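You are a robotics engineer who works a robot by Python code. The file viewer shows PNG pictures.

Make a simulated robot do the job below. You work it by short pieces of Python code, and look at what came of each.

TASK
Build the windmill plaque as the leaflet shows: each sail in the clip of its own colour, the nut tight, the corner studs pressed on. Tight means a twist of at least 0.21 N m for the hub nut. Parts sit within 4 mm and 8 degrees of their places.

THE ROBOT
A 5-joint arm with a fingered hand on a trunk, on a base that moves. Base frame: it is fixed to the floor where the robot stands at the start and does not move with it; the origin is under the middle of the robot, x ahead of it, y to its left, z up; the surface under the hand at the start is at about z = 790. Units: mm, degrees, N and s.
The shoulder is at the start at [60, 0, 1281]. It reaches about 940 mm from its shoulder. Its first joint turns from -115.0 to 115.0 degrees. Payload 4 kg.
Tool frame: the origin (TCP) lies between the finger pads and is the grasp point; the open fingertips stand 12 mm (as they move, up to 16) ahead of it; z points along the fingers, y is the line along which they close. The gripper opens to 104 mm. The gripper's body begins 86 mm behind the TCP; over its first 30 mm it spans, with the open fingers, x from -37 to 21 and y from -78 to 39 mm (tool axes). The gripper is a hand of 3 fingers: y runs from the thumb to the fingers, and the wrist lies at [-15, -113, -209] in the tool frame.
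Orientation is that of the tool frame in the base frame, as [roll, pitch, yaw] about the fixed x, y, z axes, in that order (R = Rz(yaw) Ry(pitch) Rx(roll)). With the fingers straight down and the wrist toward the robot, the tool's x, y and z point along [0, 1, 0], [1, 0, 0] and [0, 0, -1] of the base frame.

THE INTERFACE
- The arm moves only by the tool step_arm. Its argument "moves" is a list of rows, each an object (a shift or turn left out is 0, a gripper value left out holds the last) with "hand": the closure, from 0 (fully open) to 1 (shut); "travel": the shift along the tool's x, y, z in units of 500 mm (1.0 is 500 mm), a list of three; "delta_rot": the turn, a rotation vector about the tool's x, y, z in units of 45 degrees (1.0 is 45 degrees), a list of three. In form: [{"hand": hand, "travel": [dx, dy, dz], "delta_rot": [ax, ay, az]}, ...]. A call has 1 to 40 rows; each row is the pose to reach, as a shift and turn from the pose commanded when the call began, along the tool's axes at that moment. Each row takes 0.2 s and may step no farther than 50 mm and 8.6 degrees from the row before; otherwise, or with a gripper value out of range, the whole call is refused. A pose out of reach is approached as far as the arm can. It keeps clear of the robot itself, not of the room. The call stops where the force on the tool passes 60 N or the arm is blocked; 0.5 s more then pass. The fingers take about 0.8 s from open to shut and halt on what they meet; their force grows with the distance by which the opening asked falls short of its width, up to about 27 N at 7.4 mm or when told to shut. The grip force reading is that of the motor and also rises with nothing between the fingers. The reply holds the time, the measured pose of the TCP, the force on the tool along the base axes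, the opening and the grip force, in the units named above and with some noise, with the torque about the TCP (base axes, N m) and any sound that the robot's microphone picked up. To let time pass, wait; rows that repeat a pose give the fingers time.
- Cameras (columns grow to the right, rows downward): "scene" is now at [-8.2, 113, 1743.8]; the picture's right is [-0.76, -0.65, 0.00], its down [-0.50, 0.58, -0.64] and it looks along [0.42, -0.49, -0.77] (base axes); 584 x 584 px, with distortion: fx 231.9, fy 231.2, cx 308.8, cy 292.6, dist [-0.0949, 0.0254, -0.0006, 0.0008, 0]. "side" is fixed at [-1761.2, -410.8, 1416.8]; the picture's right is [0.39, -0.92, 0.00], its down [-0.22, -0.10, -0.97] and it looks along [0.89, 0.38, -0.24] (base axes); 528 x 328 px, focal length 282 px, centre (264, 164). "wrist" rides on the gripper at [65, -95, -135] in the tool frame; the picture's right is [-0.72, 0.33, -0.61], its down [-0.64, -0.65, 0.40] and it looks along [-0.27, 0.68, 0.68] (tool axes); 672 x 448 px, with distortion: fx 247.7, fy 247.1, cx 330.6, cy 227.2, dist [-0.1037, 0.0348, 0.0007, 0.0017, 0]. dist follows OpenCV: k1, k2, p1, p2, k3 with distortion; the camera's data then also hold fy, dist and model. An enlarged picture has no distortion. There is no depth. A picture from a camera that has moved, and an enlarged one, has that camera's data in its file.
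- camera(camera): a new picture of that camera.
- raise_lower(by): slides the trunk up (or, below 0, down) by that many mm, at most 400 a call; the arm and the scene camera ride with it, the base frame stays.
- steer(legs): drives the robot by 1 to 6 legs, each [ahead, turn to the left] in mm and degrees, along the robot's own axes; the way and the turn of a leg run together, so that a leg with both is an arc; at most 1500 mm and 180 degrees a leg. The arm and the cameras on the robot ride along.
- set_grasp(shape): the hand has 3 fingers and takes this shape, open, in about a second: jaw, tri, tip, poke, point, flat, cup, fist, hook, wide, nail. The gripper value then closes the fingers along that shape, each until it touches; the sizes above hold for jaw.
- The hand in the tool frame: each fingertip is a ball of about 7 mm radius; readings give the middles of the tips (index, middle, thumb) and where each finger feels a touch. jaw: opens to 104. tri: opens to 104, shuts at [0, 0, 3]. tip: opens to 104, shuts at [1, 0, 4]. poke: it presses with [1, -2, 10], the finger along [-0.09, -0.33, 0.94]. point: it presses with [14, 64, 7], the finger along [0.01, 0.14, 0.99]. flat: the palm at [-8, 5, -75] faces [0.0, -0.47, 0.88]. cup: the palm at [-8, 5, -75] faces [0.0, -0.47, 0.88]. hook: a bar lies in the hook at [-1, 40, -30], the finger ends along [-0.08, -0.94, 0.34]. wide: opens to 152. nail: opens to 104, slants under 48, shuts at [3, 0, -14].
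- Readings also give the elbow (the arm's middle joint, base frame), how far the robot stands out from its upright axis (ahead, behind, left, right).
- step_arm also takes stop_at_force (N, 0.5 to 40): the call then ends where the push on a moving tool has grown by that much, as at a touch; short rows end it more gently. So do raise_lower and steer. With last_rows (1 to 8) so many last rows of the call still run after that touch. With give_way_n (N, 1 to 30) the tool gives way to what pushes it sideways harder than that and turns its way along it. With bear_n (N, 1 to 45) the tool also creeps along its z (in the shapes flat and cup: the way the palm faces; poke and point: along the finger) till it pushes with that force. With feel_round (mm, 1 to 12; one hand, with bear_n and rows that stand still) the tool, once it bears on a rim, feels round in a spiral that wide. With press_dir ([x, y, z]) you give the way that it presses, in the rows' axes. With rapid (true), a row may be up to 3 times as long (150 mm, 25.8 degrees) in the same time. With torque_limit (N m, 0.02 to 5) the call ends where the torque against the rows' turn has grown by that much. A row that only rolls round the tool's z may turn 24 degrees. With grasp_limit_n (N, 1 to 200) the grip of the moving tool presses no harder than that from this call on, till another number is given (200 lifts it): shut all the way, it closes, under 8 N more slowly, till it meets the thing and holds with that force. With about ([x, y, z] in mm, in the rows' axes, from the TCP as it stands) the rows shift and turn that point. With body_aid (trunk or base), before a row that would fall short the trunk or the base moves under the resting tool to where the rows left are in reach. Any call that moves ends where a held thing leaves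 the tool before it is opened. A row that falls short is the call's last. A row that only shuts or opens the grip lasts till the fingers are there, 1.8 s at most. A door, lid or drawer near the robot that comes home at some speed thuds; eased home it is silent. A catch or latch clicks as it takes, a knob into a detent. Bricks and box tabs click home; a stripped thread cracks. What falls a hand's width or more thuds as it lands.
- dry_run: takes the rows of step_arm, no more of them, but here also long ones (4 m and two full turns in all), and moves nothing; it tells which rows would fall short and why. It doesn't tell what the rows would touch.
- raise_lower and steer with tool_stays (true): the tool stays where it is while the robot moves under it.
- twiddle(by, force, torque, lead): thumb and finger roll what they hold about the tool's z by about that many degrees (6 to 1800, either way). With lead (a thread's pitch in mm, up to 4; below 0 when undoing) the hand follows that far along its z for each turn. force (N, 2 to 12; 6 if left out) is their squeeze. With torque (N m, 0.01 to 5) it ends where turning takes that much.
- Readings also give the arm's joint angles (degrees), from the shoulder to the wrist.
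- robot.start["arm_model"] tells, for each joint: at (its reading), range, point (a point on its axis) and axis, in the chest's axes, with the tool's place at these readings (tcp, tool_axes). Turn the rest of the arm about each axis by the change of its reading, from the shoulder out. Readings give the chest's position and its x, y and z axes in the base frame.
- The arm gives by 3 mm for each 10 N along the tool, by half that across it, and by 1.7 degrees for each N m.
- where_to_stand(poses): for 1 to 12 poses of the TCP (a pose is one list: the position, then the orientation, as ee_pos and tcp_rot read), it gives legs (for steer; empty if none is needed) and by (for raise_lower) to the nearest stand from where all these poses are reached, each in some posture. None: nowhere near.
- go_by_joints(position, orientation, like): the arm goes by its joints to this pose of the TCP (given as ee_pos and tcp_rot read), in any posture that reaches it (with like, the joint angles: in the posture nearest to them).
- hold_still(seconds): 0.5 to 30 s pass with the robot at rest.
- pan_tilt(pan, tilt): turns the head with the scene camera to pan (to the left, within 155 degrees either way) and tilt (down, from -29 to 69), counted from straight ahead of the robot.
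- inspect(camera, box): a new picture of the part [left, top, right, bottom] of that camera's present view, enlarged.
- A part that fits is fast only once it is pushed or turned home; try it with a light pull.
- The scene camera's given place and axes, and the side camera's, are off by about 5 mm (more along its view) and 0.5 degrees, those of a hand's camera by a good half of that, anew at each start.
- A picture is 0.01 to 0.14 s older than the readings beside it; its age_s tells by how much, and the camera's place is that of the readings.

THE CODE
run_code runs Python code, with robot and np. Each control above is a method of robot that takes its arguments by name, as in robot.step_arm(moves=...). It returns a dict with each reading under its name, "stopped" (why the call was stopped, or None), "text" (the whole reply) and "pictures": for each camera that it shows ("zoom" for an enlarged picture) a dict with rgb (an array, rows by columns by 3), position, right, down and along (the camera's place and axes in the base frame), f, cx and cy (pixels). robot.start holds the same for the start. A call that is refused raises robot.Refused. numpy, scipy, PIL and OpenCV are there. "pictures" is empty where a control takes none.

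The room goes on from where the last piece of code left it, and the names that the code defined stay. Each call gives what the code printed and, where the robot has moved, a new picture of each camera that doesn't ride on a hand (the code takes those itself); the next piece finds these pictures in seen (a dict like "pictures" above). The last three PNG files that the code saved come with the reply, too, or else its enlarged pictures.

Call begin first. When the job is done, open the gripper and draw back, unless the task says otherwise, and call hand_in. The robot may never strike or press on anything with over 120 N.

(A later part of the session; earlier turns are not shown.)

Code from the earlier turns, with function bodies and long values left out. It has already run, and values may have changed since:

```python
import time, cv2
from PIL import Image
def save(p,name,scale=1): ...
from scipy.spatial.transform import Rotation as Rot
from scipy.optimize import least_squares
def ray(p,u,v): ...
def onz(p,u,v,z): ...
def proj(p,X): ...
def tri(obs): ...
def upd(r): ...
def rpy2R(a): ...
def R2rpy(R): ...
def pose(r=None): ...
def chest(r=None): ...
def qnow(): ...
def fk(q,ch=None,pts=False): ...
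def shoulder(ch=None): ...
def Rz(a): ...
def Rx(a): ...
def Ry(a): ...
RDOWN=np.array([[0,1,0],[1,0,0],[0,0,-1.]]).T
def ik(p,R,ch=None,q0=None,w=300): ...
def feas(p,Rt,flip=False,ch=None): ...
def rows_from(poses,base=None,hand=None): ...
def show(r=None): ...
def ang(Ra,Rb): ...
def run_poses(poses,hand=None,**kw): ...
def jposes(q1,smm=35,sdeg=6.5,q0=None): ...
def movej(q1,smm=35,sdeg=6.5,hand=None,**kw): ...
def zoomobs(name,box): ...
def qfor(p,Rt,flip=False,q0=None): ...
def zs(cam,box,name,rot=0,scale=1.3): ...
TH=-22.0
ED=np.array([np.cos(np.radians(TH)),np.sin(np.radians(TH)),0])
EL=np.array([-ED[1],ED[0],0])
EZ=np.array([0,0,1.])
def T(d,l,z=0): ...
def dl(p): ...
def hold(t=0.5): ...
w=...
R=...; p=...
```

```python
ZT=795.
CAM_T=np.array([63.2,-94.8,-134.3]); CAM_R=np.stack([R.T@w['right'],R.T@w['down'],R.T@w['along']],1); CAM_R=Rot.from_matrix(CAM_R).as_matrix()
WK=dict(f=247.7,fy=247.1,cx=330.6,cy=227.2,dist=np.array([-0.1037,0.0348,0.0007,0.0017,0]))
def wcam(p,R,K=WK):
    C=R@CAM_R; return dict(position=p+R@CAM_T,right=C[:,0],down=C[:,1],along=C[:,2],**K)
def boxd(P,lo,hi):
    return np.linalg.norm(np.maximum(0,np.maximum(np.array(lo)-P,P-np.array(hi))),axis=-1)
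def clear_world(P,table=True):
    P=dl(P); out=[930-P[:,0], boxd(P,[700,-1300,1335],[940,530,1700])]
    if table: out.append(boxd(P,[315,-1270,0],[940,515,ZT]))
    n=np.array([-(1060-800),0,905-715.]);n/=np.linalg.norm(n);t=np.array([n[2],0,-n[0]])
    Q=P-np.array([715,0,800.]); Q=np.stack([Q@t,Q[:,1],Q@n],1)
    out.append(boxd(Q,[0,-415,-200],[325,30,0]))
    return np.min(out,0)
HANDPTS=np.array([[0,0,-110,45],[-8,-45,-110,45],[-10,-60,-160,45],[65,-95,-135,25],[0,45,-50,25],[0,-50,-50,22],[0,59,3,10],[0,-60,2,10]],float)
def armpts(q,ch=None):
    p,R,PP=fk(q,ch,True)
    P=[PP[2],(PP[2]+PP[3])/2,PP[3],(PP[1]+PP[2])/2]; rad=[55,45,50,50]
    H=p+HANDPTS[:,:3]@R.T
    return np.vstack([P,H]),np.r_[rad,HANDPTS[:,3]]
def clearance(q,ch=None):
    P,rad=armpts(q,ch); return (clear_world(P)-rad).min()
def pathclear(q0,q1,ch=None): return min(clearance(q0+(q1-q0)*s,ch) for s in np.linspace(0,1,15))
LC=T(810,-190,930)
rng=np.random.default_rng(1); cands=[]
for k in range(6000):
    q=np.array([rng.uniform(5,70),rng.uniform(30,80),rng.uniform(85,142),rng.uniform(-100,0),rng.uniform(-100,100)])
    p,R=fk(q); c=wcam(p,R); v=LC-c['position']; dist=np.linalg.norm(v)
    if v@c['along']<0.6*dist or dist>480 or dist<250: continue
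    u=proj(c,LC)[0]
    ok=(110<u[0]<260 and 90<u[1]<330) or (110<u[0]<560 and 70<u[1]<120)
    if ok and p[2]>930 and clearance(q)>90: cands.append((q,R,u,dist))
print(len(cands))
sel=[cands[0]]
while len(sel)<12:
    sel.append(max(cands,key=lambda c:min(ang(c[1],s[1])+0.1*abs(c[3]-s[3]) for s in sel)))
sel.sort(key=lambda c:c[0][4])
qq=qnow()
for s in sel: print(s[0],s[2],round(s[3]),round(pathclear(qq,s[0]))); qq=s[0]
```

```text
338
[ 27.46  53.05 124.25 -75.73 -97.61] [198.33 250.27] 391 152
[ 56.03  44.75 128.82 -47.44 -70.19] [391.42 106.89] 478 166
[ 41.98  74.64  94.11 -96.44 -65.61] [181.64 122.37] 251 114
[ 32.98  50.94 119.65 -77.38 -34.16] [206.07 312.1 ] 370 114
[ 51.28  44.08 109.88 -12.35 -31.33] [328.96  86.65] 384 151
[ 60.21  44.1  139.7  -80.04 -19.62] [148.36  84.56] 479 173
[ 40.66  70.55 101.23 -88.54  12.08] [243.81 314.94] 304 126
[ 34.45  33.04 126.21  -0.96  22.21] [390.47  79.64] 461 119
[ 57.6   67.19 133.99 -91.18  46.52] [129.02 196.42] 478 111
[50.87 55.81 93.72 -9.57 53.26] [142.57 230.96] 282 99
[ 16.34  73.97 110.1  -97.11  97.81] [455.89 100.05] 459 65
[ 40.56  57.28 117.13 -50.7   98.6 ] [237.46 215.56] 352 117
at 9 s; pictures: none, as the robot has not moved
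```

```python
def snap(cam='wrist'): return robot.camera(camera=cam)['pictures'][cam]
def wzoom_pts(pic,X,margin=6,cam='wrist'):
    u=proj(pic,X); H,W=pic['rgb'].shape[:2]
    box=[max(0,u[:,0].min()-margin),max(0,u[:,1].min()-margin),min(W,u[:,0].max()+margin),min(H,u[:,1].max()+margin)]
    return zoomobs(cam,box)
CAL=[]
for s in sel:
    movej(s[0]); r=hold(0.5); p,R=pose(); w=snap()
    u=proj(w,LC)[0]; h=min(110,247*150/s[3])
    z=zoomobs('wrist',[max(0,u[0]-h*1.3),max(0,u[1]-h*.9),min(672,u[0]+h*1.3),min(448,u[1]+h*.9)])
    CAL.append(dict(p=p,R=R,w=w,z=z)); print(R.T@(w['position']-p), np.linalg.norm(p-fk(s[0])[0]).round(2), r['contact_force'])
def montage(ims,cols,name,size=None):
    ims=[np.array(Image.fromarray(i).resize(size,Image.LANCZOS)) if size else i for i in ims]
    h=max(i.shape[0] for i in ims);w=max(i.shape[1] for i in ims);rows=-(-len(ims)//cols)
    M=np.zeros((rows*h,cols*w,3),np.uint8)
    for k,i in enumerate(ims): M[k//cols*h:k//cols*h+i.shape[0],k%cols*w:k%cols*w+i.shape[1]]=i
    Image.fromarray(M).save(name)
montage([c['z']['rgb'] for c in CAL],4,'a.png',(300,200))
```

```text
[  66.01  -95.12 -134.3 ] 2.54 [0.0, 0.0, -0.1]
[  65.68  -94.4  -133.28] 4.24 [-0.5, -0.1, -0.8]
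[  65.64  -96.07 -134.77] 1.75 [0.6, 0.3, 0.0]
[  65.29  -96.65 -133.05] 2.58 [0.0, -0.4, -0.2]
[  63.77  -94.65 -134.44] 2.65 [0.7, 0.4, -0.5]
[  64.07  -96.45 -133.97] 2.41 [-0.7, 0.6, 0.1]
[  64.16  -94.41 -136.41] 1.68 [-0.1, -0.1, 0.5]
[  64.53  -95.41 -133.02] 5.87 [-0.7, -0.7, -0.9]
[  62.91  -94.4  -133.64] 3.3 [0.6, -1.6, -0.3]
[  62.23  -94.46 -135.94] 3.95 [0.0, -1.0, 0.5]
[  63.85  -93.72 -135.9 ] 4.94 [0.4, -0.4, 0.5]
[  65.56  -95.01 -135.23] 4.58 [-0.3, 0.0, -0.1]
at 47 s; pictures: scene, side, a.png
```

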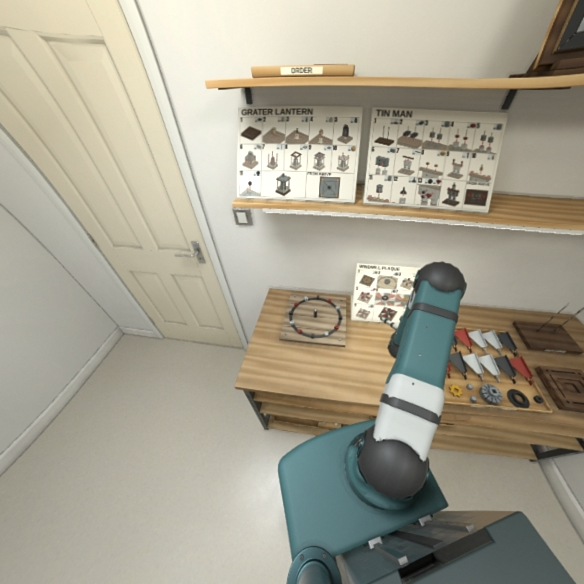

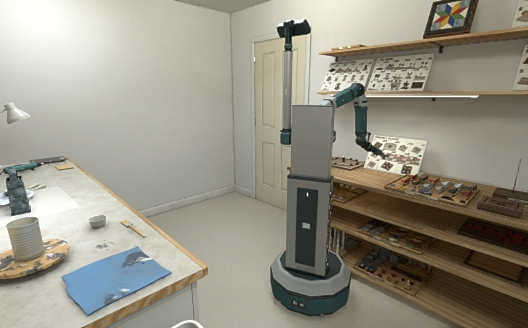

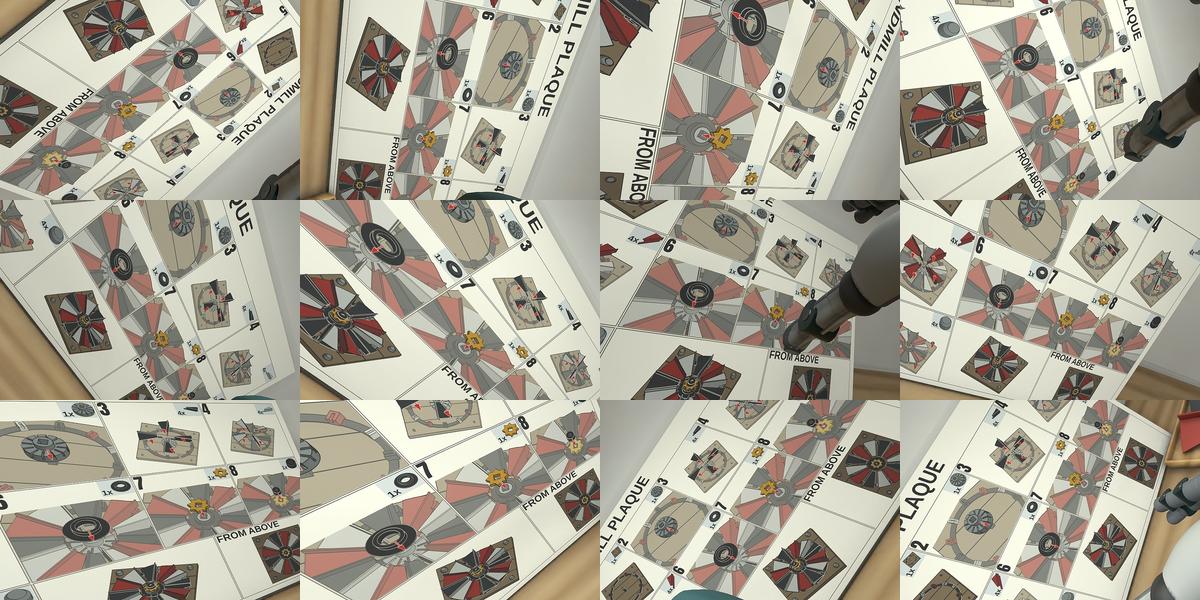

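```python
sift=cv2.SIFT_create(4000)
def camR(p): return Rot.from_matrix(np.stack([p['right'],p['down'],p['along']],1)).as_matrix()
# rectify every zoom on the rough leaflet plane, match there
O=T(725,20,812); UX=-EL; UY=T(178,0,240);UY/=np.linalg.norm(UY)
gx,gy=np.meshgrid(np.arange(0,840)/2,300-np.arange(0,600)/2)
G=O+gx[...,None]*UX+gy[...,None]*UY
def rect(z,G):
    u=proj(z,G.reshape(-1,3)).reshape(G.shape[0],G.shape[1],2).astype(np.float32)
    return cv2.remap(z['rgb'],u[...,0],u[...,1],cv2.INTER_LINEAR),u
FE=[]
for c in CAL:
    im,u=rect(c['z'],G); k,d=sift.detectAndCompute(cv2.cvtColor(im,cv2.COLOR_RGB2GRAY),None)
    FE.append((np.array([a.pt for a in k]),d))
ref=7; bf=cv2.BFMatcher(); OBS=[]
def g2w(pt): return O+(pt[:,:1]/2)*UX+(300-pt[:,1:]/2)*UY
for i,c in enumerate(CAL):
    m=[a for a,b in bf.knnMatch(FE[ref][1],FE[i][1],k=2) if a.distance<0.75*b.distance]
    a=FE[ref][0][[x.queryIdx for x in m]]; b=FE[i][0][[x.trainIdx for x in m]]
    H,mask=cv2.findHomography(a,b,cv2.RANSAC,1.0); a=a[mask[:,0]>0]
    gp=a[np.random.default_rng(0).choice(len(a),min(len(a),40),replace=False)]
    bp=cv2.perspectiveTransform(gp[None],H)[0]
    uv=proj(c['z'],g2w(bp)); OBS.append((gp,uv)); print(i,len(m),int(mask.sum()),np.abs(bp-gp).mean(0)/2)
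def fitcal(mode):
    def cams(x):
        out=[]
        for c in CAL:
            z=c['z']
            if mode=='given': C=camR(z); o=z['position']
            else: C=c['R']@CAM_R; o=c['p']+c['R']@CAM_T
            o=o+C@x[:3]; C=C@Rot.from_rotvec(x[3:6],degrees=True).as_matrix()
            out.append(dict(position=o,right=C[:,0],down=C[:,1],along=C[:,2],f=z['f'],cx=z['cx'],cy=z['cy']))
        return out
    def f(x):
        cs=cams(x); n=np.cross(UX,UY); n2=n+x[7]*UX+x[8]*UY; O2=O+n*x[6]; res=[]
        def hit(c,uv):
            d=((uv[:,:1]-c['cx'])/c['f'])*c['right']+((uv[:,1:]-c['cy'])/c['f'])*c['down']+c['along']
            return c['position']+d*(((O2-c['position'])@n2)/(d@n2))[:,None]
        for i,(gp,uv) in enumerate(OBS):
            X=hit(cs[ref],proj(CAL[ref]['z'],g2w(gp))); X=X+x[9]*UX+x[10]*UY
            if i==ref: res.append(np.tile(x[9:11],len(gp))); continue
            res.append(((proj(cs[i],X)-uv)/cs[i]['f']*np.linalg.norm(X-cs[i]['position'],axis=1)[:,None]).ravel())
        return res
    s=least_squares(lambda x:np.concatenate(f(x)),np.zeros(11))
    print(mode,s.x,'rms mm',np.sqrt(np.mean(s.fun**2)),[round(float(np.sqrt(np.mean(r**2))),2) for r in f(s.x)]); return s.x
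xg=fitcal('given'); xt=fitcal('tcp')
for c in CAL: print(Rot.from_matrix((c['R']@CAM_R).T@camR(c['w'])).as_rotvec(degrees=True))
```

```text
0 796 644 [1.63 6.44]
1 659 462 [7.45 4.17]
2 445 270 [3.03 7.71]
3 695 534 [2.9  3.62]
4 735 548 [7.23 1.07]
5 602 440 [5.77 2.45]
6 643 464 [1.59 3.02]
7 1970 1970 [0. 0.]
8 747 578 [5.55 5.64]
9 535 368 [11.94  4.42]
10 802 613 [5.21 3.11]
11 825 614 [5.12 0.66]
given [ -0.55   0.85  -1.35   0.07   0.    -0.16 -36.55  -0.    -0.12   0.53   0.09] rms mm 0.64307110048318 [0.6, 0.89, 0.66, 0.92, 0.53, 0.49, 0.61, 0.38, 0.62, 0.78, 0.63, 0.33]
tcp [ -1.2   -1.16  -1.37   0.09   0.11  -0.2  -35.29   0.    -0.11   0.65  -0.34] rms mm 0.7982031148321879 [0.85, 0.91, 0.68, 0.49, 0.77, 0.68, 1.36, 0.52, 0.43, 0.29, 0.72, 1.2]
[0.22 0.02 0.01]
[ 0.11  0.23 -0.05]
[-0.05  0.18  0.14]
[0.06 0.2  0.04]
[0.07 0.01 0.04]
[0.04 0.23 0.05]
[-0.02  0.32 -0.02]
[0.05 0.16 0.16]
[0.02 0.13 0.06]
[0.14 0.2  0.06]
[ 0.06  0.04 -0.05]
[ 0.    0.23 -0.02]
at 47 s; pictures: none, as the robot has not moved
```

```python
def fitcal2(mode,intr=False,perview=None):
    nv=len(CAL)
    def cams(x):
        out=[]
        for i,c in enumerate(CAL):
            z=c['z']
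            if mode=='given': C=camR(z); o=z['position']
            elif mode=='mix': C=camR(z); o=c['p']+c['R']@CAM_T
            else: C=c['R']@CAM_R; o=c['p']+c['R']@CAM_T
            o=o+C@x[:3]; C=C@Rot.from_rotvec(x[3:6],degrees=True).as_matrix()
            e=x[20+6*i:26+6*i]
            o=o+e[:3]; C=Rot.from_rotvec(e[3:],degrees=True).as_matrix()@C
            out.append((o,C))
        return out
    def f(x):
        cs=cams(x); n=np.cross(UX,UY); n2=n+x[7]*UX+x[8]*UY; O2=O+n*x[6]; res=[]
        def nrm(i,uv):
            z=CAL[i]['z']; a=(uv+x[9]-[z['cx'],z['cy']])/z['f']; r2=(a**2).sum(1)[:,None]
            return a*(1+x[10]+x[11]*r2)*[1,1+x[12]]+x[13:15]
        def hit(i,uv):
            a=nrm(i,uv); o,C=cs[i]; d=np.c_[a,np.ones(len(a))]@C.T
            return o+d*(((O2-o)@n2)/(d@n2))[:,None]
        for i,(gp,uv) in enumerate(OBS):
            if i==ref: continue
            X=hit(ref,proj(CAL[ref]['z'],g2w(gp))); Y=(X-cs[i][0])@cs[i][1]
            res.append(((Y[:,:2]/Y[:,2:]-nrm(i,uv))*Y[:,2:]).ravel())
        return res
    W=np.r_[np.zeros(9),(np.ones(6)*0.01 if intr else np.ones(6)*1e4),np.ones(5),np.tile({None:[1e4]*6,'t':[.3]*3+[1e4]*3,'r':[1e4]*3+[2]*3,'tr':[.3]*3+[2]*3}[perview],nv)]
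    s=least_squares(lambda x:np.r_[np.concatenate(f(x)),W*x],np.zeros(20+6*nv))
    rr=np.concatenate(f(s.x))
    print(mode,intr,perview,s.x[:9],np.round(s.x[9:15],4).tolist(),'rms',np.sqrt(np.mean(rr**2)).round(3))
    return s.x
fitcal2('given');fitcal2('given',True);fitcal2('mix');fitcal2('tcp',True)
x=fitcal2('given',False,'t'); e=x[20:].reshape(-1,6)
for c,ee in zip(CAL,e): print(ee[:3], c['p']+c['R']@np.array([64.5,-95,-134.5])-c['w']['position'])
x=fitcal2('given',False,'r'); x=fitcal2('given',False,'tr'); print(x[20:].reshape(-1,6))
```

```text
given False None [ -0.45   1.07  -1.57   0.08   0.    -0.12 -37.01  -0.    -0.12] [0.0, -0.0, 0.0, -0.0, 0.0, 0.0] rms 0.586
given True None [ -0.41   0.76  -3.04   0.18   0.01  -0.12 -36.91  -0.    -0.11] [0.1573, -0.0039, -0.0009, 0.0002, -0.0007, 0.0026] rms 0.557
mix False None [ -1.54  -1.25  -1.54   0.    -0.02  -0.23 -36.73  -0.    -0.12] [-0.0, -0.0, -0.0, -0.0001, -0.0, 0.0001] rms 0.764
tcp True None [  0.69  -1.56  -3.68   0.19   0.06  -0.22 -38.14  -0.    -0.12] [-1.7391, -0.0019, -0.0049, -0.0028, -0.0011, 0.0054] rms 0.609
given False t [ -0.64   0.95  -1.29   0.09   0.02  -0.16 -36.07  -0.    -0.12] [0.0, -0.0, -0.0, 0.0, 0.0, 0.0] rms 0.06
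[-0.37 -0.35  0.7 ] [0.38 0.27 1.46]
[-1.08  0.38 -0.67] [-0.34  0.22  1.75]
[-0.17  1.07  0.34] [ 0.42 -0.17  1.52]
[-0.23  0.28  1.11] [0.28 0.51 2.26]
[ 0.31  0.44 -0.32] [-0.    0.79 -0.17]
[ 0.32 -0.34 -0.5 ] [ 1.15 -0.2   1.09]
[ 0.69 -0.86 -0.8 ] [ 1.46 -0.37 -1.36]
[-0.07 -0.7  -0.06] [ 0.28 -0.8   1.28]
[-0.37  0.07  0.78] [0.6  1.08 1.46]
[0.95 0.29 0.09] [2.7  0.47 0.05]
[ 0.08  0.02 -0.58] [0.79 1.6  0.91]
[-0.07 -0.29 -0.08] [ 0.33  0.48 -1.14]
given False r [ -0.01   1.22  -1.61   0.17  -0.01  -0.22 -34.59  -0.    -0.12] [0.0, 0.0, -0.0, 0.0, -0.0, 0.0] rms 0.113
given False tr [ -0.18   1.14  -1.59   0.11  -0.02  -0.18 -35.2   -0.    -0.12] [0.0, -0.0, 0.0, 0.0, 0.0, 0.0] rms 0.021
[[-0.23 -0.24  0.06 -0.04 -0.06 -0.02]
 [-1.14  0.36 -0.05  0.04  0.06 -0.01]
 [-0.01  0.87  0.16 -0.07 -0.03  0.01]
 [-0.23  0.42  0.65 -0.06 -0.03  0.  ]
 [ 0.05  0.19 -0.2   0.03  0.04  0.05]
 [ 0.57 -0.49 -0.12  0.02  0.03 -0.02]
 [ 0.44 -0.92 -0.67  0.   -0.03  0.05]
 [-0.02 -0.56  0.14  0.    0.08 -0.  ]
 [-0.23 -0.18  0.78  0.03 -0.03 -0.02]
 [ 0.77  0.4  -0.08 -0.02 -0.01  0.  ]
 [ 0.07  0.17 -0.23  0.03 -0.03 -0.02]
 [-0.02 -0.   -0.43 -0.03 -0.04 -0.06]]
at 47 s; pictures: none, as the robot has not moved
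```

```python
CT=np.array([-0.4,1.05,-1.45]); CRV=Rot.from_rotvec([0.1,0,-0.17],degrees=True).as_matrix()
def fixcam(pic):
    pic=dict(pic); C=camR(pic); pic['position']=np.array(pic['position'])+C@CT; C=C@CRV
    pic['right'],pic['down'],pic['along']=C[:,0],C[:,1],C[:,2]; return pic
def snap(cam='wrist'):
    p=robot.camera(camera=cam)['pictures'][cam]
    if cam=='wrist': p=fixcam(p); p['tcp']=pose()
    return p
def zoomobs(cam,box):
    p=robot.inspect(camera=cam,box=[int(round(b)) for b in box])['pictures']['zoom']
    if cam=='wrist': p=fixcam(p); p['tcp']=pose()
    return p
CAM_T=np.mean([c['R'].T@(fixcam(c['w'])['position']-c['p']) for c in CAL],0)
CAM_R=Rot.from_matrix([c['R'].T@camR(fixcam(c['w'])) for c in CAL]).mean().as_matrix(); print(CAM_T,CAM_R)
q=qfor(T(520,-150,930),Rz(-40)@RDOWN); print(q,pathclear(qnow(),q))
movej(q); show()
ims=[]
for sh in ['jaw','tri','nail','tip']:
    r=upd(robot.set_grasp(shape=sh)); print(sh,r['width'],r['fingertips'])
    for h in [0.5,0.7,0.85,1.0]:
        r=upd(robot.step_arm(moves=[{'hand':h}]*2)); print('  ',h,r['width'],r['gripper_force'],r['fingertips'])
        if h==0.85: ims.append(zoomobs('wrist',[230,190,440,380])['rgb'])
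montage(ims,2,'a.png')
print(r['text'])
```

```text
[  64.48  -96.87 -134.81] [[-0.72 -0.64 -0.27]
 [ 0.33 -0.65  0.69]
 [-0.62  0.4   0.68]]
[ 44.15  47.94 120.97 -25.93  -0.01] 121.39948288617177
t 50.4 pos [426.1, -334.9, 933.3] rot [179.8, 0.1, 46.0] F [-0.4, -1.0, -0.4] T [0.03, -0.03, 0.04] w 103.7 gf 0.1 q [44.1, 47.7, 0.0, 121.2, 0.0, -26.0, -0.1] stop None
jaw 103.7 [[6.0, 58.3, 3.3], [-10.6, 58.9, 4.1], [0.2, -59.3, 2.0]]
   0.5 51.1 0.0 [[6.1, 32.4, 3.9], [-10.4, 32.0, 3.9], [0.8, -32.9, 3.4]]
   0.7 28.4 0.0 [[5.7, 22.2, 4.5], [-11.1, 22.1, 4.1], [-0.3, -22.9, 3.0]]
   0.85 14.5 0.2 [[6.2, 15.6, 4.5], [-11.3, 15.1, 3.9], [-0.2, -15.4, 2.4]]
   1.0 0.1 26.6 [[6.1, 4.7, 4.3], [-11.5, 0.5, 3.1], [0.0, 0.1, 0.2]]
tri 94.8 [[7.7, 57.1, 2.9], [-9.3, 58.0, 3.5], [0.5, -55.7, 2.9]]
   0.5 51.8 0.0 [[8.8, 33.4, 3.5], [-8.5, 32.3, 3.8], [-0.1, -32.9, 2.6]]
   0.7 29.1 0.0 [[7.9, 22.2, 4.1], [-8.3, 22.2, 3.6], [0.7, -23.5, 3.0]]
   0.85 13.8 0.0 [[9.6, 14.2, 3.3], [-8.9, 14.8, 3.6], [-0.1, -15.4, 3.1]]
   1.0 0.3 27.1 [[9.6, 2.0, 3.8], [-8.6, 0.7, 2.2], [1.5, -1.9, 1.1]]
nail 91.5 [[1.9, 54.7, 2.6], [-9.0, -4.3, -46.1], [-1.0, -55.3, 2.7]]
   0.5 52.4 0.0 [[0.5, 32.4, -11.3], [-8.5, -4.0, -47.2], [0.1, -33.4, -12.1]]
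   0.7 31.0 0.1 [[2.4, 22.0, -13.6], [-8.5, -4.0, -47.2], [2.3, -22.6, -15.0]]
   0.85 15.0 0.1 [[2.7, 13.9, -13.6], [-8.5, -4.0, -47.2], [2.8, -15.0, -14.6]]
   1.0 0.2 27.3 [[3.8, 2.4, -13.1], [-9.0, -4.2, -49.3], [3.3, -6.4, -15.4]]
tip 95.7 [[0.0, 56.0, 3.1], [-8.2, -4.2, -47.8], [1.3, -55.5, 3.4]]
   0.5 52.4 0.1 [[-0.6, 33.1, 4.1], [-8.2, -4.2, -47.8], [-0.5, -35.4, 3.0]]
   0.7 30.5 0.0 [[0.2, 21.7, 3.1], [-8.6, -4.3, -46.8], [0.3, -23.6, 2.8]]
   0.85 15.0 0.1 [[0.6, 13.8, 3.9], [-9.3, -3.8, -46.9], [0.1, -16.2, 3.8]]
   1.0 0.1 26.5 [[7.0, 0.2, 3.6], [-9.0, -3.8, -50.1], [-0.7, -6.1, 3.4]]
time_s: 78.0
ee_pos: [426.3, -335.0, 933.1]
tcp_rot: [179.9, -0.1, 46.0]
contact_force: [0.0, -0.1, -0.1]
mean force: [0.02, -0.01, 0.32]
ft_torque: [0.02, 0.0, 0.02]
width: 0.1
gripper_force: 26.5
shape: tip
fingertips: [[7.0, 0.2, 3.6], [-9.0, -3.8, -50.1], [-0.7, -6.1, 3.4]]
joint angles: [44.1, 47.7, 0.0, 121.1, 0.0, -26.0, 0.0]
elbow: [259.2, -192.5, 1482.9]
joints allow a turn about the tool's z of: [0.0, 0.0]
trunk travel left (down, up): [-794.0, 196.0]
robot x, y, heading: [-1.7, 4.3, 0.3]
stands out: [469.0, 286.0, 326.0, 379.0]
chest position: [-0.0, 0.4, 1280.5]
chest axes: [[1.0, 0.0, 0.0], [0.0, 1.0, 0.0], [0.0, 0.0, 1.0]]
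head pan, tilt: [-15.1, 45.0]
at 78 s; pictures: scene, side, a.png
```

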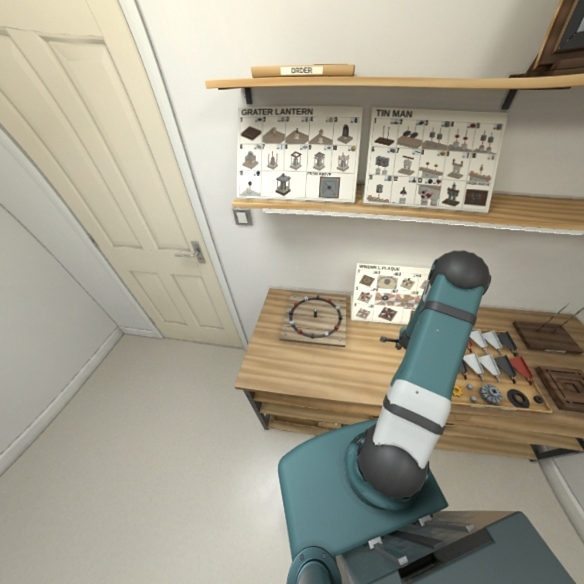

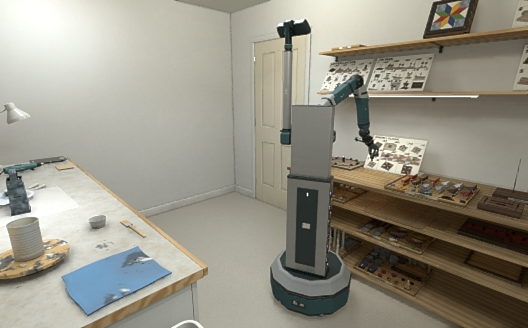

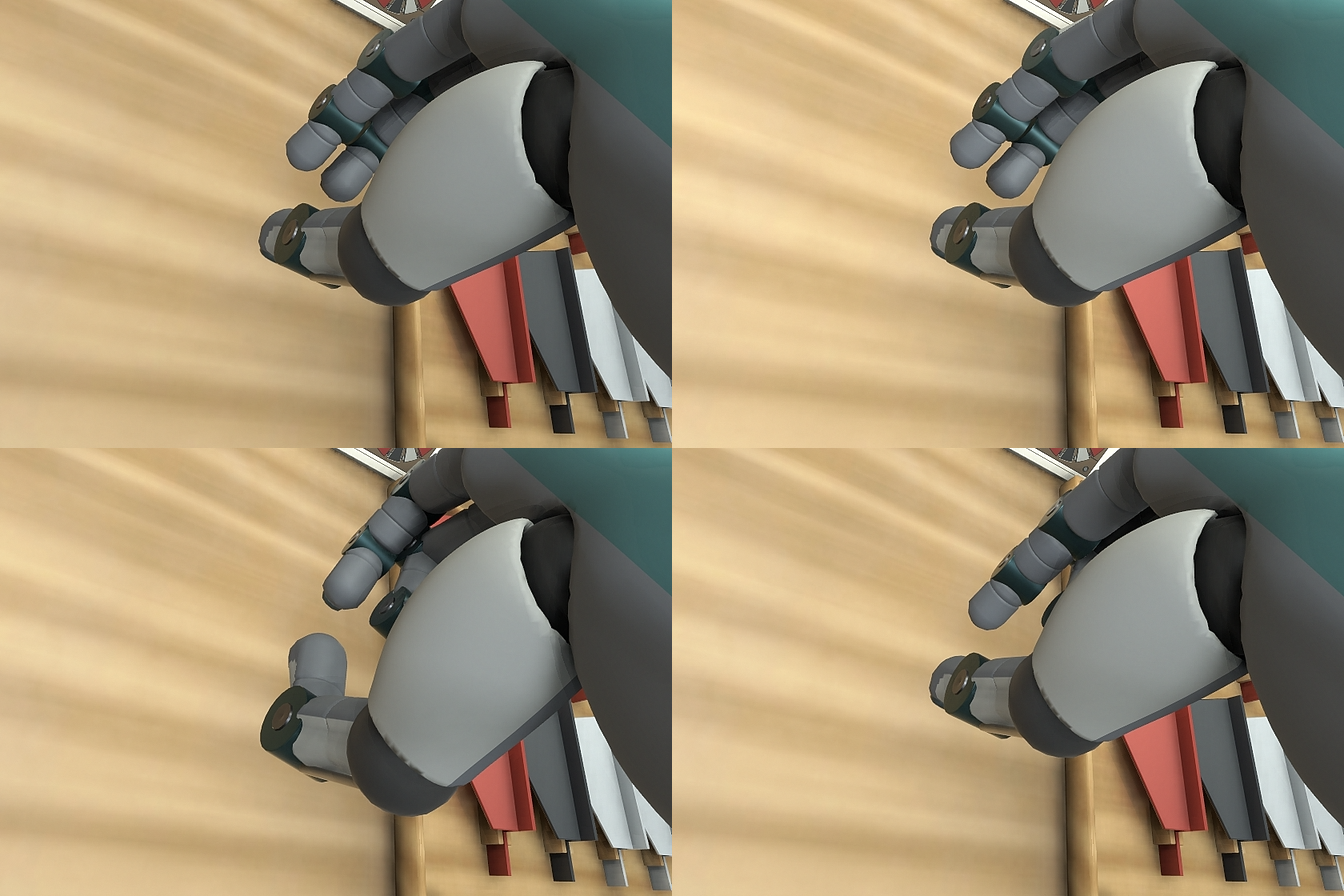

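```python
def isflip(q=None):
    q=qnow() if q is None else q
    return (q[1]+q[2]+q[3]-90)>90
def lposes(p1,R1,smm=30,sdeg=6,flip=None,start=None,fe=True):
    p0,R0=start or pose(); flip=isflip() if flip is None else flip
    if fe: R1=feas(p1,R1,flip)
    n=max(1,int(np.ceil(max(np.linalg.norm(p1-p0)/smm,ang(R0,R1)/sdeg))))
    rv=Rot.from_matrix(R1@R0.T).as_rotvec(); P=[]
    for k in range(1,n+1):
        p=p0+(p1-p0)*k/n; R=Rot.from_rotvec(rv*k/n).as_matrix()@R0
        P.append((p,feas(p,R,flip) if fe else R))
    return P
def movel(p1,R1=None,smm=30,sdeg=6,hand=None,settle=0,**kw):
    p1=np.array(p1,float); R1=pose()[1] if R1 is None else R1
    P=lposes(p1,R1,smm,sdeg); r=run_poses(P+[P[-1]]*(1 if settle else 0),hand=hand,**kw)
    for k in range(settle):
        if r['stopped']: break
        p,R=pose()
        if np.linalg.norm(p-p1)<0.35 and ang(R,P[-1][1])<0.4: break
        r=run_poses([P[-1]]*2,hand=hand,**kw)
    return r
def goto(p1,Rt,flip=False,hand=None,settle=2,q0=None,minclear=None,smm=35,sdeg=6.5):
    p1=np.array(p1,float); R1=feas(p1,Rt,flip); q,ep,er=ik(p1,R1,q0=q0)
    assert ep<1 and er<0.6,('IK',ep,er,q)
    if minclear is not None:
        c=pathclear(qnow(),q); assert c>minclear,('clear',c)
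    r=movej(q,hand=hand,smm=smm,sdeg=sdeg)
    if r['stopped']: return r
    if settle: r=movel(p1,R1,settle=settle,hand=hand)
    return r
def grip(h,n=2,**kw): return upd(robot.step_arm(moves=[{'hand':h}]*n,**kw))
def hw(w): return float(np.clip(1-w/103.7,0,1))
upd(robot.set_grasp(shape='jaw')); grip(0.8)
p,R=pose(); r=movel([p[0],p[1],835],Rz(-44)@RDOWN,settle=2); show()
r=movel([p[0],p[1],790],smm=2,stop_at_force=3); show(); print(r['text'])
r=hold(); show(); print(r['mean force'],r['fingertips'])
```

```text
t 83.7 pos [424.2, -335.7, 835.4] rot [-179.9, 0.1, 45.7] F [-0.3, -0.4, 0.1] T [0.0, -0.02, 0.0] w 21.2 gf 0.1 q [44.3, 64.0, 0.0, 112.3, 0.0, -33.3, -0.2] stop None
STOPPED stopped in row 20: the force on the tool changed by as much as was asked; the commanded pose now lies on the row's line, as far along as the tool got
t 88.2 pos [428.3, -335.2, 801.4] rot [179.9, 0.0, 45.9] F [-0.2, -0.3, 1.0] T [-0.01, -0.02, 0.01] w 21.2 gf 0.1 q [44.1, 69.6, 0.0, 108.0, 0.0, -34.6, 0.0] stop stopped in row 20: the force on the tool changed by as much as was asked; the commanded pose now lies on the row's line, as far along as the tool got
time_s: 88.2
ee_pos: [428.3, -335.2, 801.4]
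tcp_rot: [179.9, 0.0, 45.9]
contact_force: [-0.2, -0.3, 1.0]
ft_torque: [-0.01, -0.02, 0.01]
width: 21.2
gripper_force: 0.1
shape: jaw
fingertips: [[6.1, 16.7, 3.4], [-11.8, 17.1, 3.6], [0.7, -17.3, 3.0]]
touch: [[9.8, 18.5, 11.7], -, -]
joint angles: [44.1, 69.6, 0.0, 108.0, 0.0, -34.6, 0.0]
elbow: [298.4, -228.4, 1365.8]
joints allow a turn about the tool's z of: [0.0, 0.0]
trunk travel left (down, up): [-794.0, 196.0]
robot x, y, heading: [-1.7, 4.3, 0.3]
stands out: [471.0, 286.0, 326.0, 388.0]
chest position: [-0.1, 0.5, 1280.5]
chest axes: [[1.0, 0.0, 0.0001], [0.0, 1.0, -0.0001], [-0.0001, 0.0001, 1.0]]
head pan, tilt: [-15.1, 45.0]
stopped in row 20: the force on the tool changed by as much as was asked; the commanded pose now lies on the row's line, as far along as the tool got
t 88.7 pos [428.1, -335.1, 801.0] rot [180.0, 0.0, 45.9] F [-0.2, -0.4, -0.9] T [-0.01, 0.02, 0.03] w 22.7 gf 0.0 q [44.1, 69.6, 0.0, 108.0, 0.0, -34.6, 0.0] stop None
[0.04, -0.26, 0.46] [[6.1, 16.7, 3.4], [-11.8, 17.1, 3.6], [0.7, -17.3, 3.0]]
at 89 s; pictures: scene, side
```

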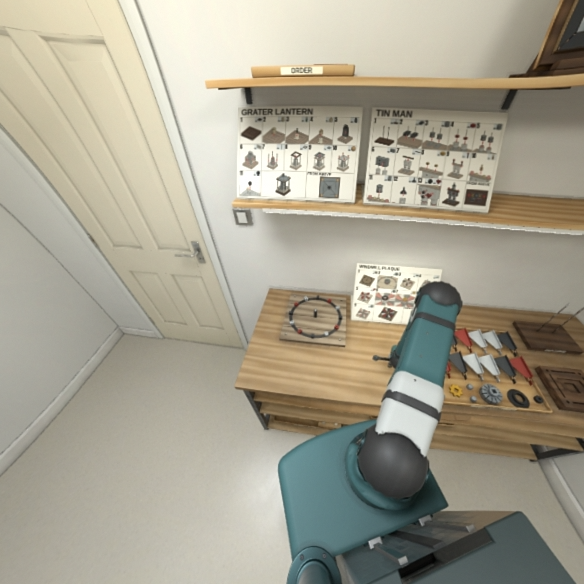

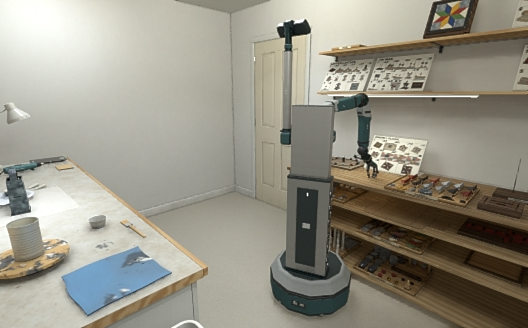

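```python
ZT=790.
def rel(d=(0,0,0),rv=(0,0,0),n=1,rep=0,hand=None,**kw):
    "shift d and turn rv (base axes) from the commanded pose, in n rows"
    p,R=pose(); rows=[]
    for k in list(range(1,n+1))+[n]*rep:
        row={'travel':(R.T@np.array(d,float)*k/n/500).tolist(),'delta_rot':(R.T@np.array(rv,float)*k/n/45).tolist()}
        if hand is not None: row['hand']=hand
        rows.append(row)
    return upd(robot.step_arm(moves=rows,**kw))
rel((0,0,60),n=3); show()
p0,R0=pose(); c0=snap()['position']
ey=R0[:,1]; ex=R0[:,0]
for nm,ax in (('y',ey),('x',ex),('z',EZ)):
    tot=0
    for s in [1,1,1,1,-1,-1,-1,-1,-1,-1,1,1]:
        r=rel(ax*s*0.7); tot+=s*0.7; p,R=pose(); c=snap()['position']
        print(nm,round(tot,1),R0.T@(p-p0),R0.T@(c-c0),r['joint angles'],r['time_s'])
```

```text
t 89.7 pos [426.5, -335.5, 861.2] rot [180.0, 0.0, 45.9] F [0.9, 0.1, 0.3] T [-0.01, -0.04, -0.01] w 23.1 gf 0.1 q [44.1, 59.6, 0.0, 115.0, 0.0, -31.6, 0.0] stop None
y 0.7 [ 0.27  0.57 -0.9 ] [-0.79  0.34 -1.1 ] [44.2, 59.6, 0.0, 114.7, 0.0, -31.3, -0.1] 90.1
y 1.4 [ 0.2  0.5 -1.1] [-0.85  0.27 -1.2 ] [44.2, 59.6, 0.0, 114.7, 0.0, -31.3, -0.1] 90.4
y 2.1 [ 0.18  2.05 -2.  ] [-0.19  2.83 -2.8 ] [44.1, 59.6, 0.0, 114.5, 0.0, -31.2, 0.0] 90.9
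y 2.8 [ 1.8   2.72 -0.7 ] [-0.84  3.74 -1.8 ] [44.1, 59.7, 0.0, 114.3, 0.0, -31.0, 0.0] 91.4
y 2.1 [ 1.09  2.56 -0.2 ] [-0.32  1.83 -1.1 ] [44.1, 59.7, 0.0, 114.5, 0.0, -31.1, 0.0] 91.9
y 1.4 [ 0.47  1.63 -1.9 ] [-0.12  3.04 -1.4 ] [44.1, 59.5, 0.0, 114.6, 0.0, -31.1, 0.0] 92.4
y 0.7 [ 0.56  0.43 -0.9 ] [-0.51  1.05 -0.8 ] [44.1, 59.6, 0.0, 114.7, 0.0, -31.4, 0.0] 92.9
y -0.0 [ 0.7   0.44 -0.9 ] [-0.51  1.05 -0.8 ] [44.1, 59.6, 0.0, 114.7, 0.0, -31.4, 0.0] 93.2
y -0.7 [ 0.94 -1.33 -1.4 ] [ 0.29 -0.56 -2.4 ] [44.1, 59.6, 0.0, 115.0, 0.0, -31.6, 0.0] 93.6
y -1.4 [ 0.45 -1.55 -1.4 ] [ 0.79 -1.19 -2.8 ] [44.1, 59.4, 0.0, 115.2, 0.0, -31.7, 0.0] 94.1
y -0.7 [ 1.2  -0.05  0.5 ] [0.62 0.5  0.11] [44.1, 59.6, 0.0, 114.9, 0.0, -31.6, 0.0] 94.6
y -0.0 [ 0.31 -1.69 -1.5 ] [ 0.   -0.42 -1.7 ] [44.1, 59.5, 0.0, 115.0, 0.0, -31.5, 0.0] 95.0
x 0.7 [ 2.82  0.47 -0.6 ] [ 2.94  1.46 -1.4 ] [44.0, 59.6, 0.0, 114.8, 0.0, -31.4, 0.1] 95.5
x 1.4 [ 3.74  0.27 -0.7 ] [ 0.97  0.86 -2.1 ] [43.9, 59.6, 0.0, 114.9, 0.0, -31.4, 0.1] 96.0
x 2.1 [ 3.75  0.13 -0.7 ] [ 0.97  0.72 -2.1 ] [43.9, 59.6, 0.0, 114.9, 0.0, -31.5, 0.1] 96.3
x 2.8 [ 2.91 -0.59 -1.9 ] [ 0.78 -0.48 -2.3 ] [43.8, 59.4, 0.0, 115.1, 0.0, -31.5, 0.2] 97.0
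x 2.1 [ 2.84 -0.52 -1.8 ] [ 0.78 -0.34 -2.2 ] [43.8, 59.4, 0.0, 115.0, 0.0, -31.5, 0.2] 97.3
x 1.4 [ 2.06 -0.32 -2.3 ] [ 0.64 -0.48 -2.1 ] [44.0, 59.4, 0.0, 115.1, 0.0, -31.5, 0.1] 97.8
x 0.7 [ 2.13 -0.39 -2.3 ] [ 0.64 -0.48 -2.  ] [44.0, 59.4, 0.0, 115.1, 0.0, -31.5, 0.1] 98.1
x -0.0 [ 2.2  -0.32 -1.5 ] [ 0.49  0.22 -3.  ] [44.1, 59.5, 0.0, 115.0, 0.0, -31.5, 0.0] 98.5
x -0.7 [ 2.13 -0.39 -1.5 ] [ 0.42  0.15 -3.  ] [44.1, 59.5, 0.0, 115.0, 0.0, -31.5, 0.0] 98.8
x -1.4 [ 1.51 -1.74 -0.9 ] [-1.21  0.48 -1.4 ] [44.1, 59.5, 0.0, 115.1, 0.0, -31.6, 0.0] 99.3
x -0.7 [ 1.44 -1.67 -1.  ] [-1.28  0.55 -1.4 ] [44.1, 59.5, 0.0, 115.1, 0.0, -31.6, 0.0] 99.6
x -0.0 [ 0.98  0.58 -1.5 ] [ 1.4   1.01 -1.2 ] [44.1, 59.5, 0.0, 115.0, 0.0, -31.5, 0.0] 100.1
z 0.7 [ 0.98  0.58 -1.5 ] [ 1.4   1.01 -1.2 ] [44.1, 59.5, 0.0, 115.0, 0.0, -31.5, 0.0] 100.4
z 1.4 [ 1.51 -1.89 -1.8 ] [ 0.56  0.01 -3.7 ] [44.1, 59.4, 0.0, 115.0, 0.0, -31.4, 0.0] 100.9
z 2.1 [ 0.43 -0.28 -3.1 ] [-0.29  0.14 -4.1 ] [44.0, 59.2, 0.0, 115.1, 0.0, -31.3, 0.0] 101.4
z 2.8 [ 0.36 -0.35 -3.  ] [-0.29  0.14 -4.  ] [44.0, 59.2, 0.0, 115.1, 0.0, -31.3, 0.0] 101.7
z 2.1 [ 0.36 -0.35 -3.  ] [-0.22  0.07 -4.  ] [44.0, 59.2, 0.0, 115.1, 0.0, -31.3, 0.0] 102.0
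z 1.4 [ 1.36 -0.76 -2.4 ] [ 0.34  0.64 -2.1 ] [44.0, 59.4, 0.0, 115.0, 0.0, -31.4, 0.0] 102.4
z 0.7 [1.47 0.66 0.5 ] [-0.8   1.19 -1.8 ] [44.0, 59.6, 0.0, 114.9, 0.0, -31.5, 0.0] 102.9
z -0.0 [1.47 0.66 0.4 ] [-0.8   1.19 -1.8 ] [44.0, 59.6, 0.0, 114.9, 0.0, -31.5, 0.0] 103.2
z -0.7 [1.27 0.3  1.  ] [ 0.21 -0.21  0.2 ] [44.1, 59.7, 0.0, 114.9, 0.0, -31.6, 0.0] 103.9
z -1.4 [1.41 0.45 0.9 ] [ 0.35 -0.07  0.1 ] [44.0, 59.7, 0.0, 114.9, 0.0, -31.5, 0.0] 104.1
z -0.7 [1.41 0.45 0.9 ] [ 0.35 -0.07  0.1 ] [44.0, 59.7, 0.0, 114.9, 0.0, -31.5, 0.0] 104.4
z -0.0 [ 1.01 -1.12 -1.2 ] [-0.92 -0.09 -2.3 ] [44.1, 59.4, 0.0, 115.2, 0.0, -31.6, 0.0] 105.0
at 105 s; pictures: scene, side
```

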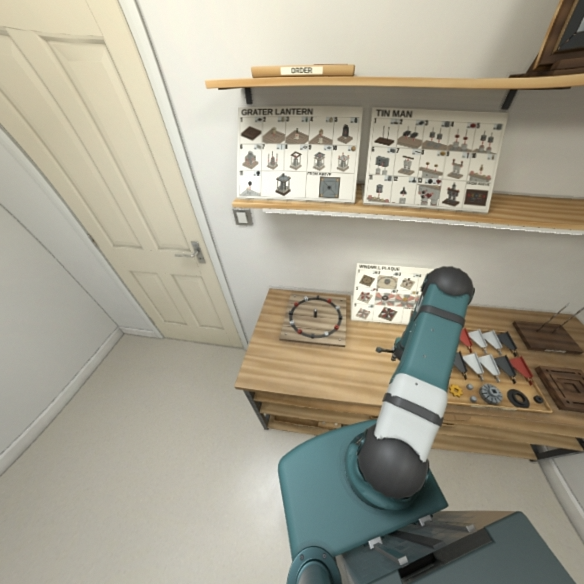

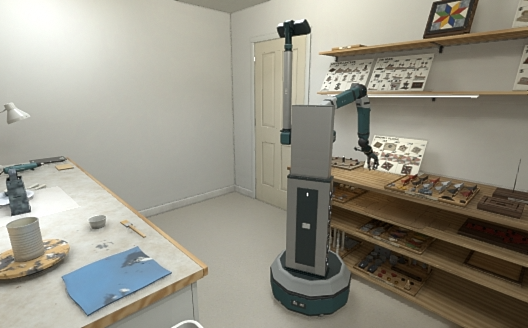

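```python
rel((0,0,90),n=3)
r=upd(robot.raise_lower(by=-130,tool_stays=True)); show(); print(r['chest position'])
PC=np.array([751.,-81,804])
goto([620,-40,930],RDOWN,settle=0,minclear=60); show(); hold()
w=snap(); save(w,'a.png')
PV=[wzoom_pts(w,[PC+T(a,b) for a in(-150,150) for b in (-150,150)])]
save(PV[0],'b.png',1.6)
```

```text
t 108.5 pos [425.9, -333.7, 952.5] rot [-179.9, 0.0, 45.9] F [0.1, -0.2, 0.8] T [-0.01, -0.02, 0.05] w 23.1 gf 0.1 q [44.1, 44.2, 0.0, 122.3, 0.0, -23.5, 0.0] stop None
[-0.0, 0.4, 1280.5]
t 111.1 pos [618.6, -42.5, 929.9] rot [-179.9, 0.2, 84.3] F [-0.6, 0.3, -0.1] T [-0.01, -0.01, -0.01] w 23.1 gf 0.1 q [5.9, 52.2, 0.0, 107.9, 0.0, -17.0, -0.2] stop None
at 112 s; pictures: scene, side, a.png, b.png
```

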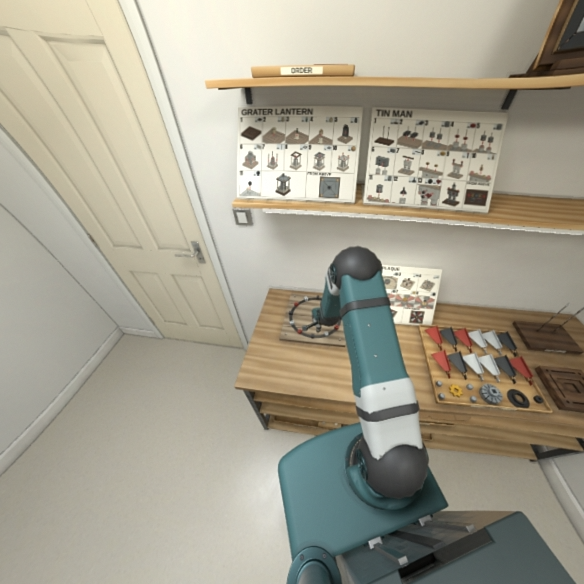

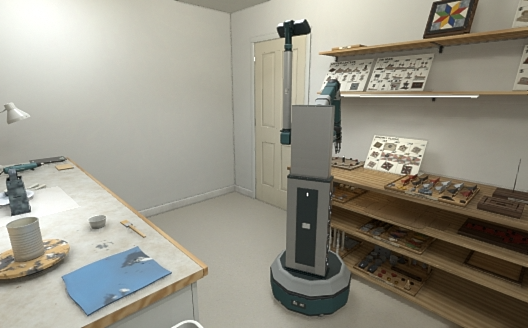

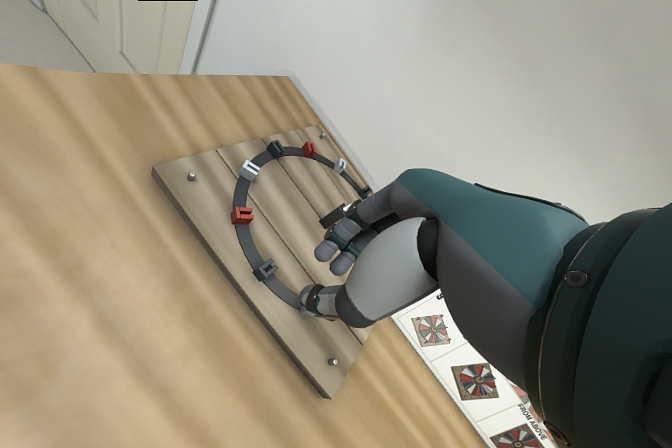

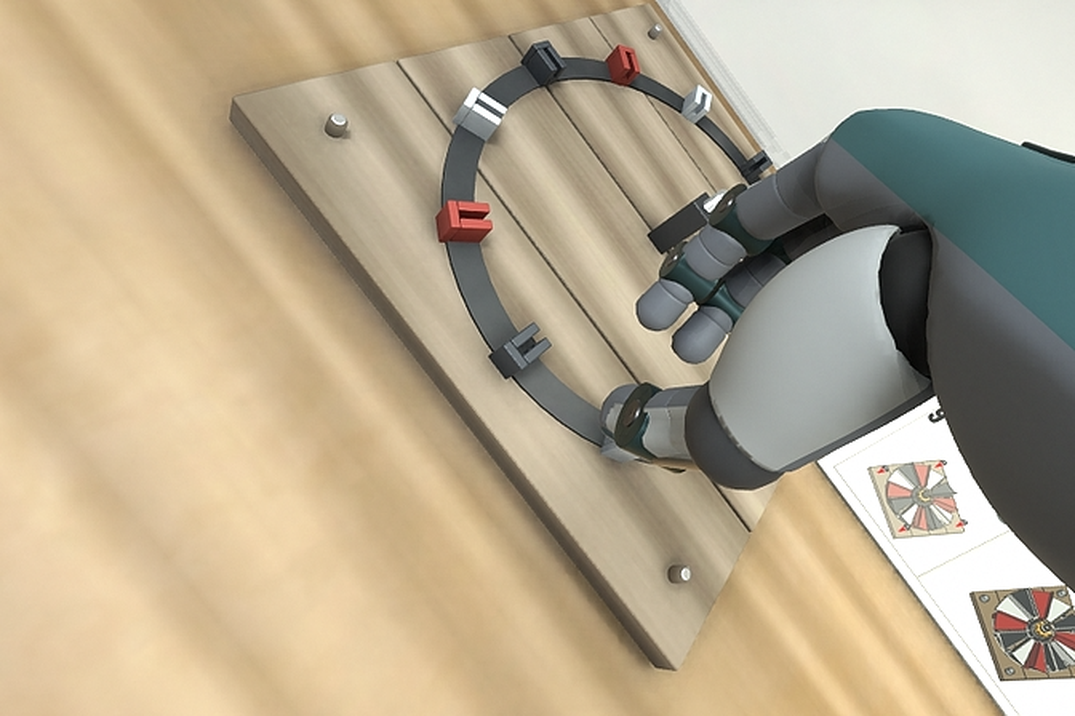

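```python
r=upd(robot.raise_lower(by=-100,tool_stays=True)); print(r['text'])
```

```text
time_s: 113.8
ee_pos: [618.5, -40.9, 931.0]
tcp_rot: [180.0, 0.1, 84.3]
contact_force: [0.6, -0.3, 0.4]
ft_torque: [0.02, 0.01, -0.03]
width: 23.1
gripper_force: 0.0
shape: jaw
fingertips: [[6.0, 16.7, 3.3], [-11.8, 17.1, 3.6], [0.7, -17.3, 3.0]]
joint angles: [5.8, 49.1, 0.0, 109.3, 0.0, -15.3, 0.0]
elbow: [339.4, -28.0, 1455.1]
out of reach, approached as far as the arm can: row 1
trunk travel left (down, up): [-775.0, 215.0]
robot x, y, heading: [-1.7, 4.3, 0.3]
stands out: [674.0, 286.0, 326.0, 326.0]
chest position: [-0.7, -0.7, 1260.8]
chest axes: [[1.0, 0.0, 0.0001], [0.0, 1.0, -0.0002], [-0.0001, 0.0002, 1.0]]
head pan, tilt: [-15.1, 45.1]
at 114 s; pictures: scene, side
```

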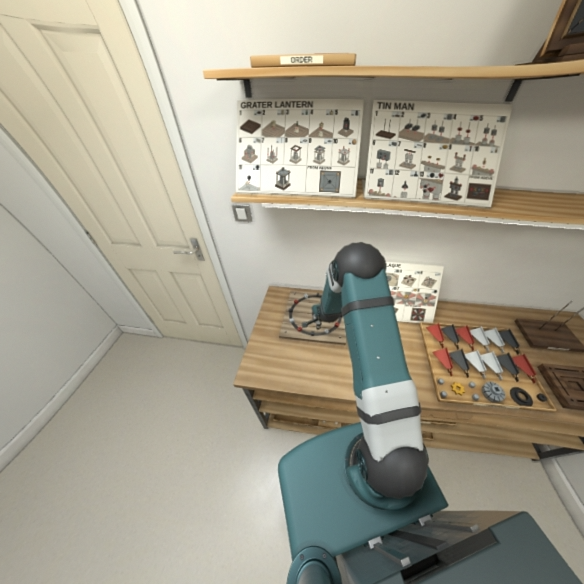

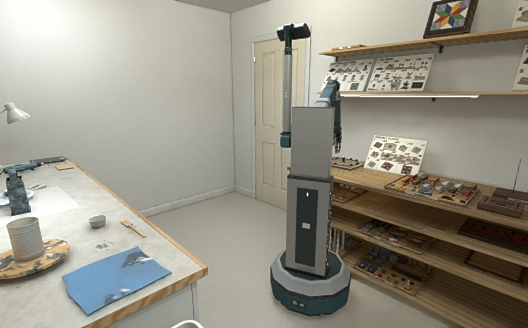

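```python
rel((0,0,120),n=4)
r=upd(robot.raise_lower(by=-120)); show(); print(r['chest position'],r['trunk travel left (down, up)'])
def tilt_tool(pitch=0,phi=0,az=0):
    "pitch>0: fingers lean forward (away from the robot); phi: lean about the closing line"
    return Rz(az)@RDOWN@Rx(-pitch)@Ry(phi)
print(tilt_tool(20)[:,2])
PV=[]
def survey(views,pts,store,minclear=40):
    for pos,pitch,phi in views:
        goto(pos,tilt_tool(pitch,phi),settle=0,minclear=minclear); hold(); w=snap()
        store.append(dict(w=w,z=[wzoom_pts(w,X) for X in pts]))
def cube(c,h): return [np.array(c)+np.array([a,b,e])*h for a in(-1,1) for b in(-1,1) for e in(-1,1)]
goto([720,-200,900],tilt_tool(-15),settle=0,minclear=40); hold(); w=snap(); save(w,'a.png')
PVa=wzoom_pts(w,[PC+T(a,b) for a in(-150,150) for b in (-150,150)]); save(PVa,'b.png',1.6)
PVb=wzoom_pts(w,cube(PC+[0,0,30],28)); save(PVb,'c.png',1.6)
```

```text
t 117.0 pos [617.8, -40.8, 931.2] rot [180.0, 0.1, 84.3] F [0.3, 1.0, 0.0] T [0.02, -0.04, 0.0] w 23.1 gf 0.0 q [5.7, 32.2, 0.0, 112.8, 0.0, -2.0, 0.0] stop None
[1.5, -0.4, 1143.6] [-655.0, 335.0]
[ 0.34  0.   -0.94]
Traceback (most recent call last):
  File "code20", line 14, in <module>
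    goto([720,-200,900],tilt_tool(-15),settle=0,minclear=40); hold(); w=snap(); save(w,'a.png')
    ~~~~^^^^^^^^^^^^^^^^^^^^^^^^^^^^^^^^^^^^^^^^^^^^^^^^^^^^
  File "code16", line 27, in goto
    c=pathclear(qnow(),q); assert c>minclear,('clear',c)
                                  ^^^^^^^^^^
AssertionError: ('clear', np.float64(34.53379455665152))
at 117 s; pictures: scene, side
```

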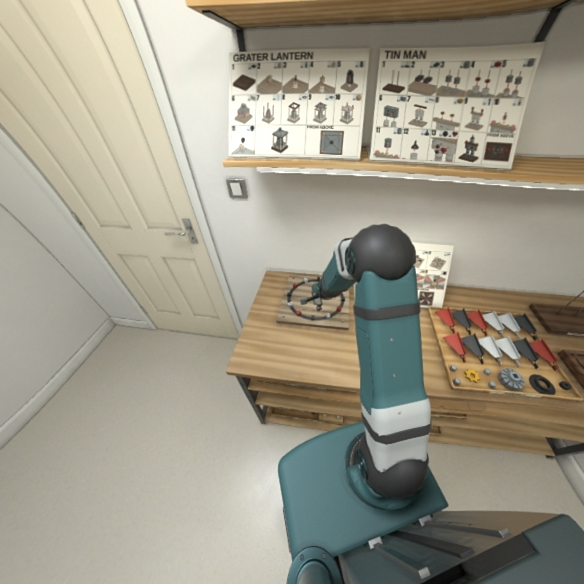

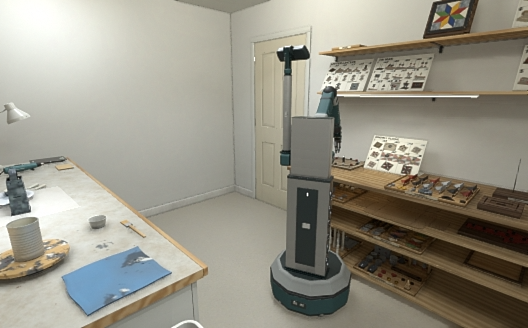

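```python
goto([680,-160,900],tilt_tool(-15),settle=0,minclear=40); hold(); w=snap(); save(w,'a.png')
PVa=wzoom_pts(w,[PC+T(a,b) for a in(-150,150) for b in (-150,150)]); save(PVa,'b.png',1.6)
PVb=wzoom_pts(w,cube(PC+[0,0,30],28)); save(PVb,'c.png',1.6); show()
```

```text
t 118.8 pos [681.9, -160.0, 899.3] rot [-165.0, -0.1, 73.9] F [-0.3, -0.5, -0.2] T [0.02, 0.0, -0.02] w 23.1 gf 0.1 q [15.8, 51.1, 0.0, 78.2, 0.0, 28.8, 0.2] stop None
at 119 s; pictures: scene, side, a.png, b.png, c.png
```

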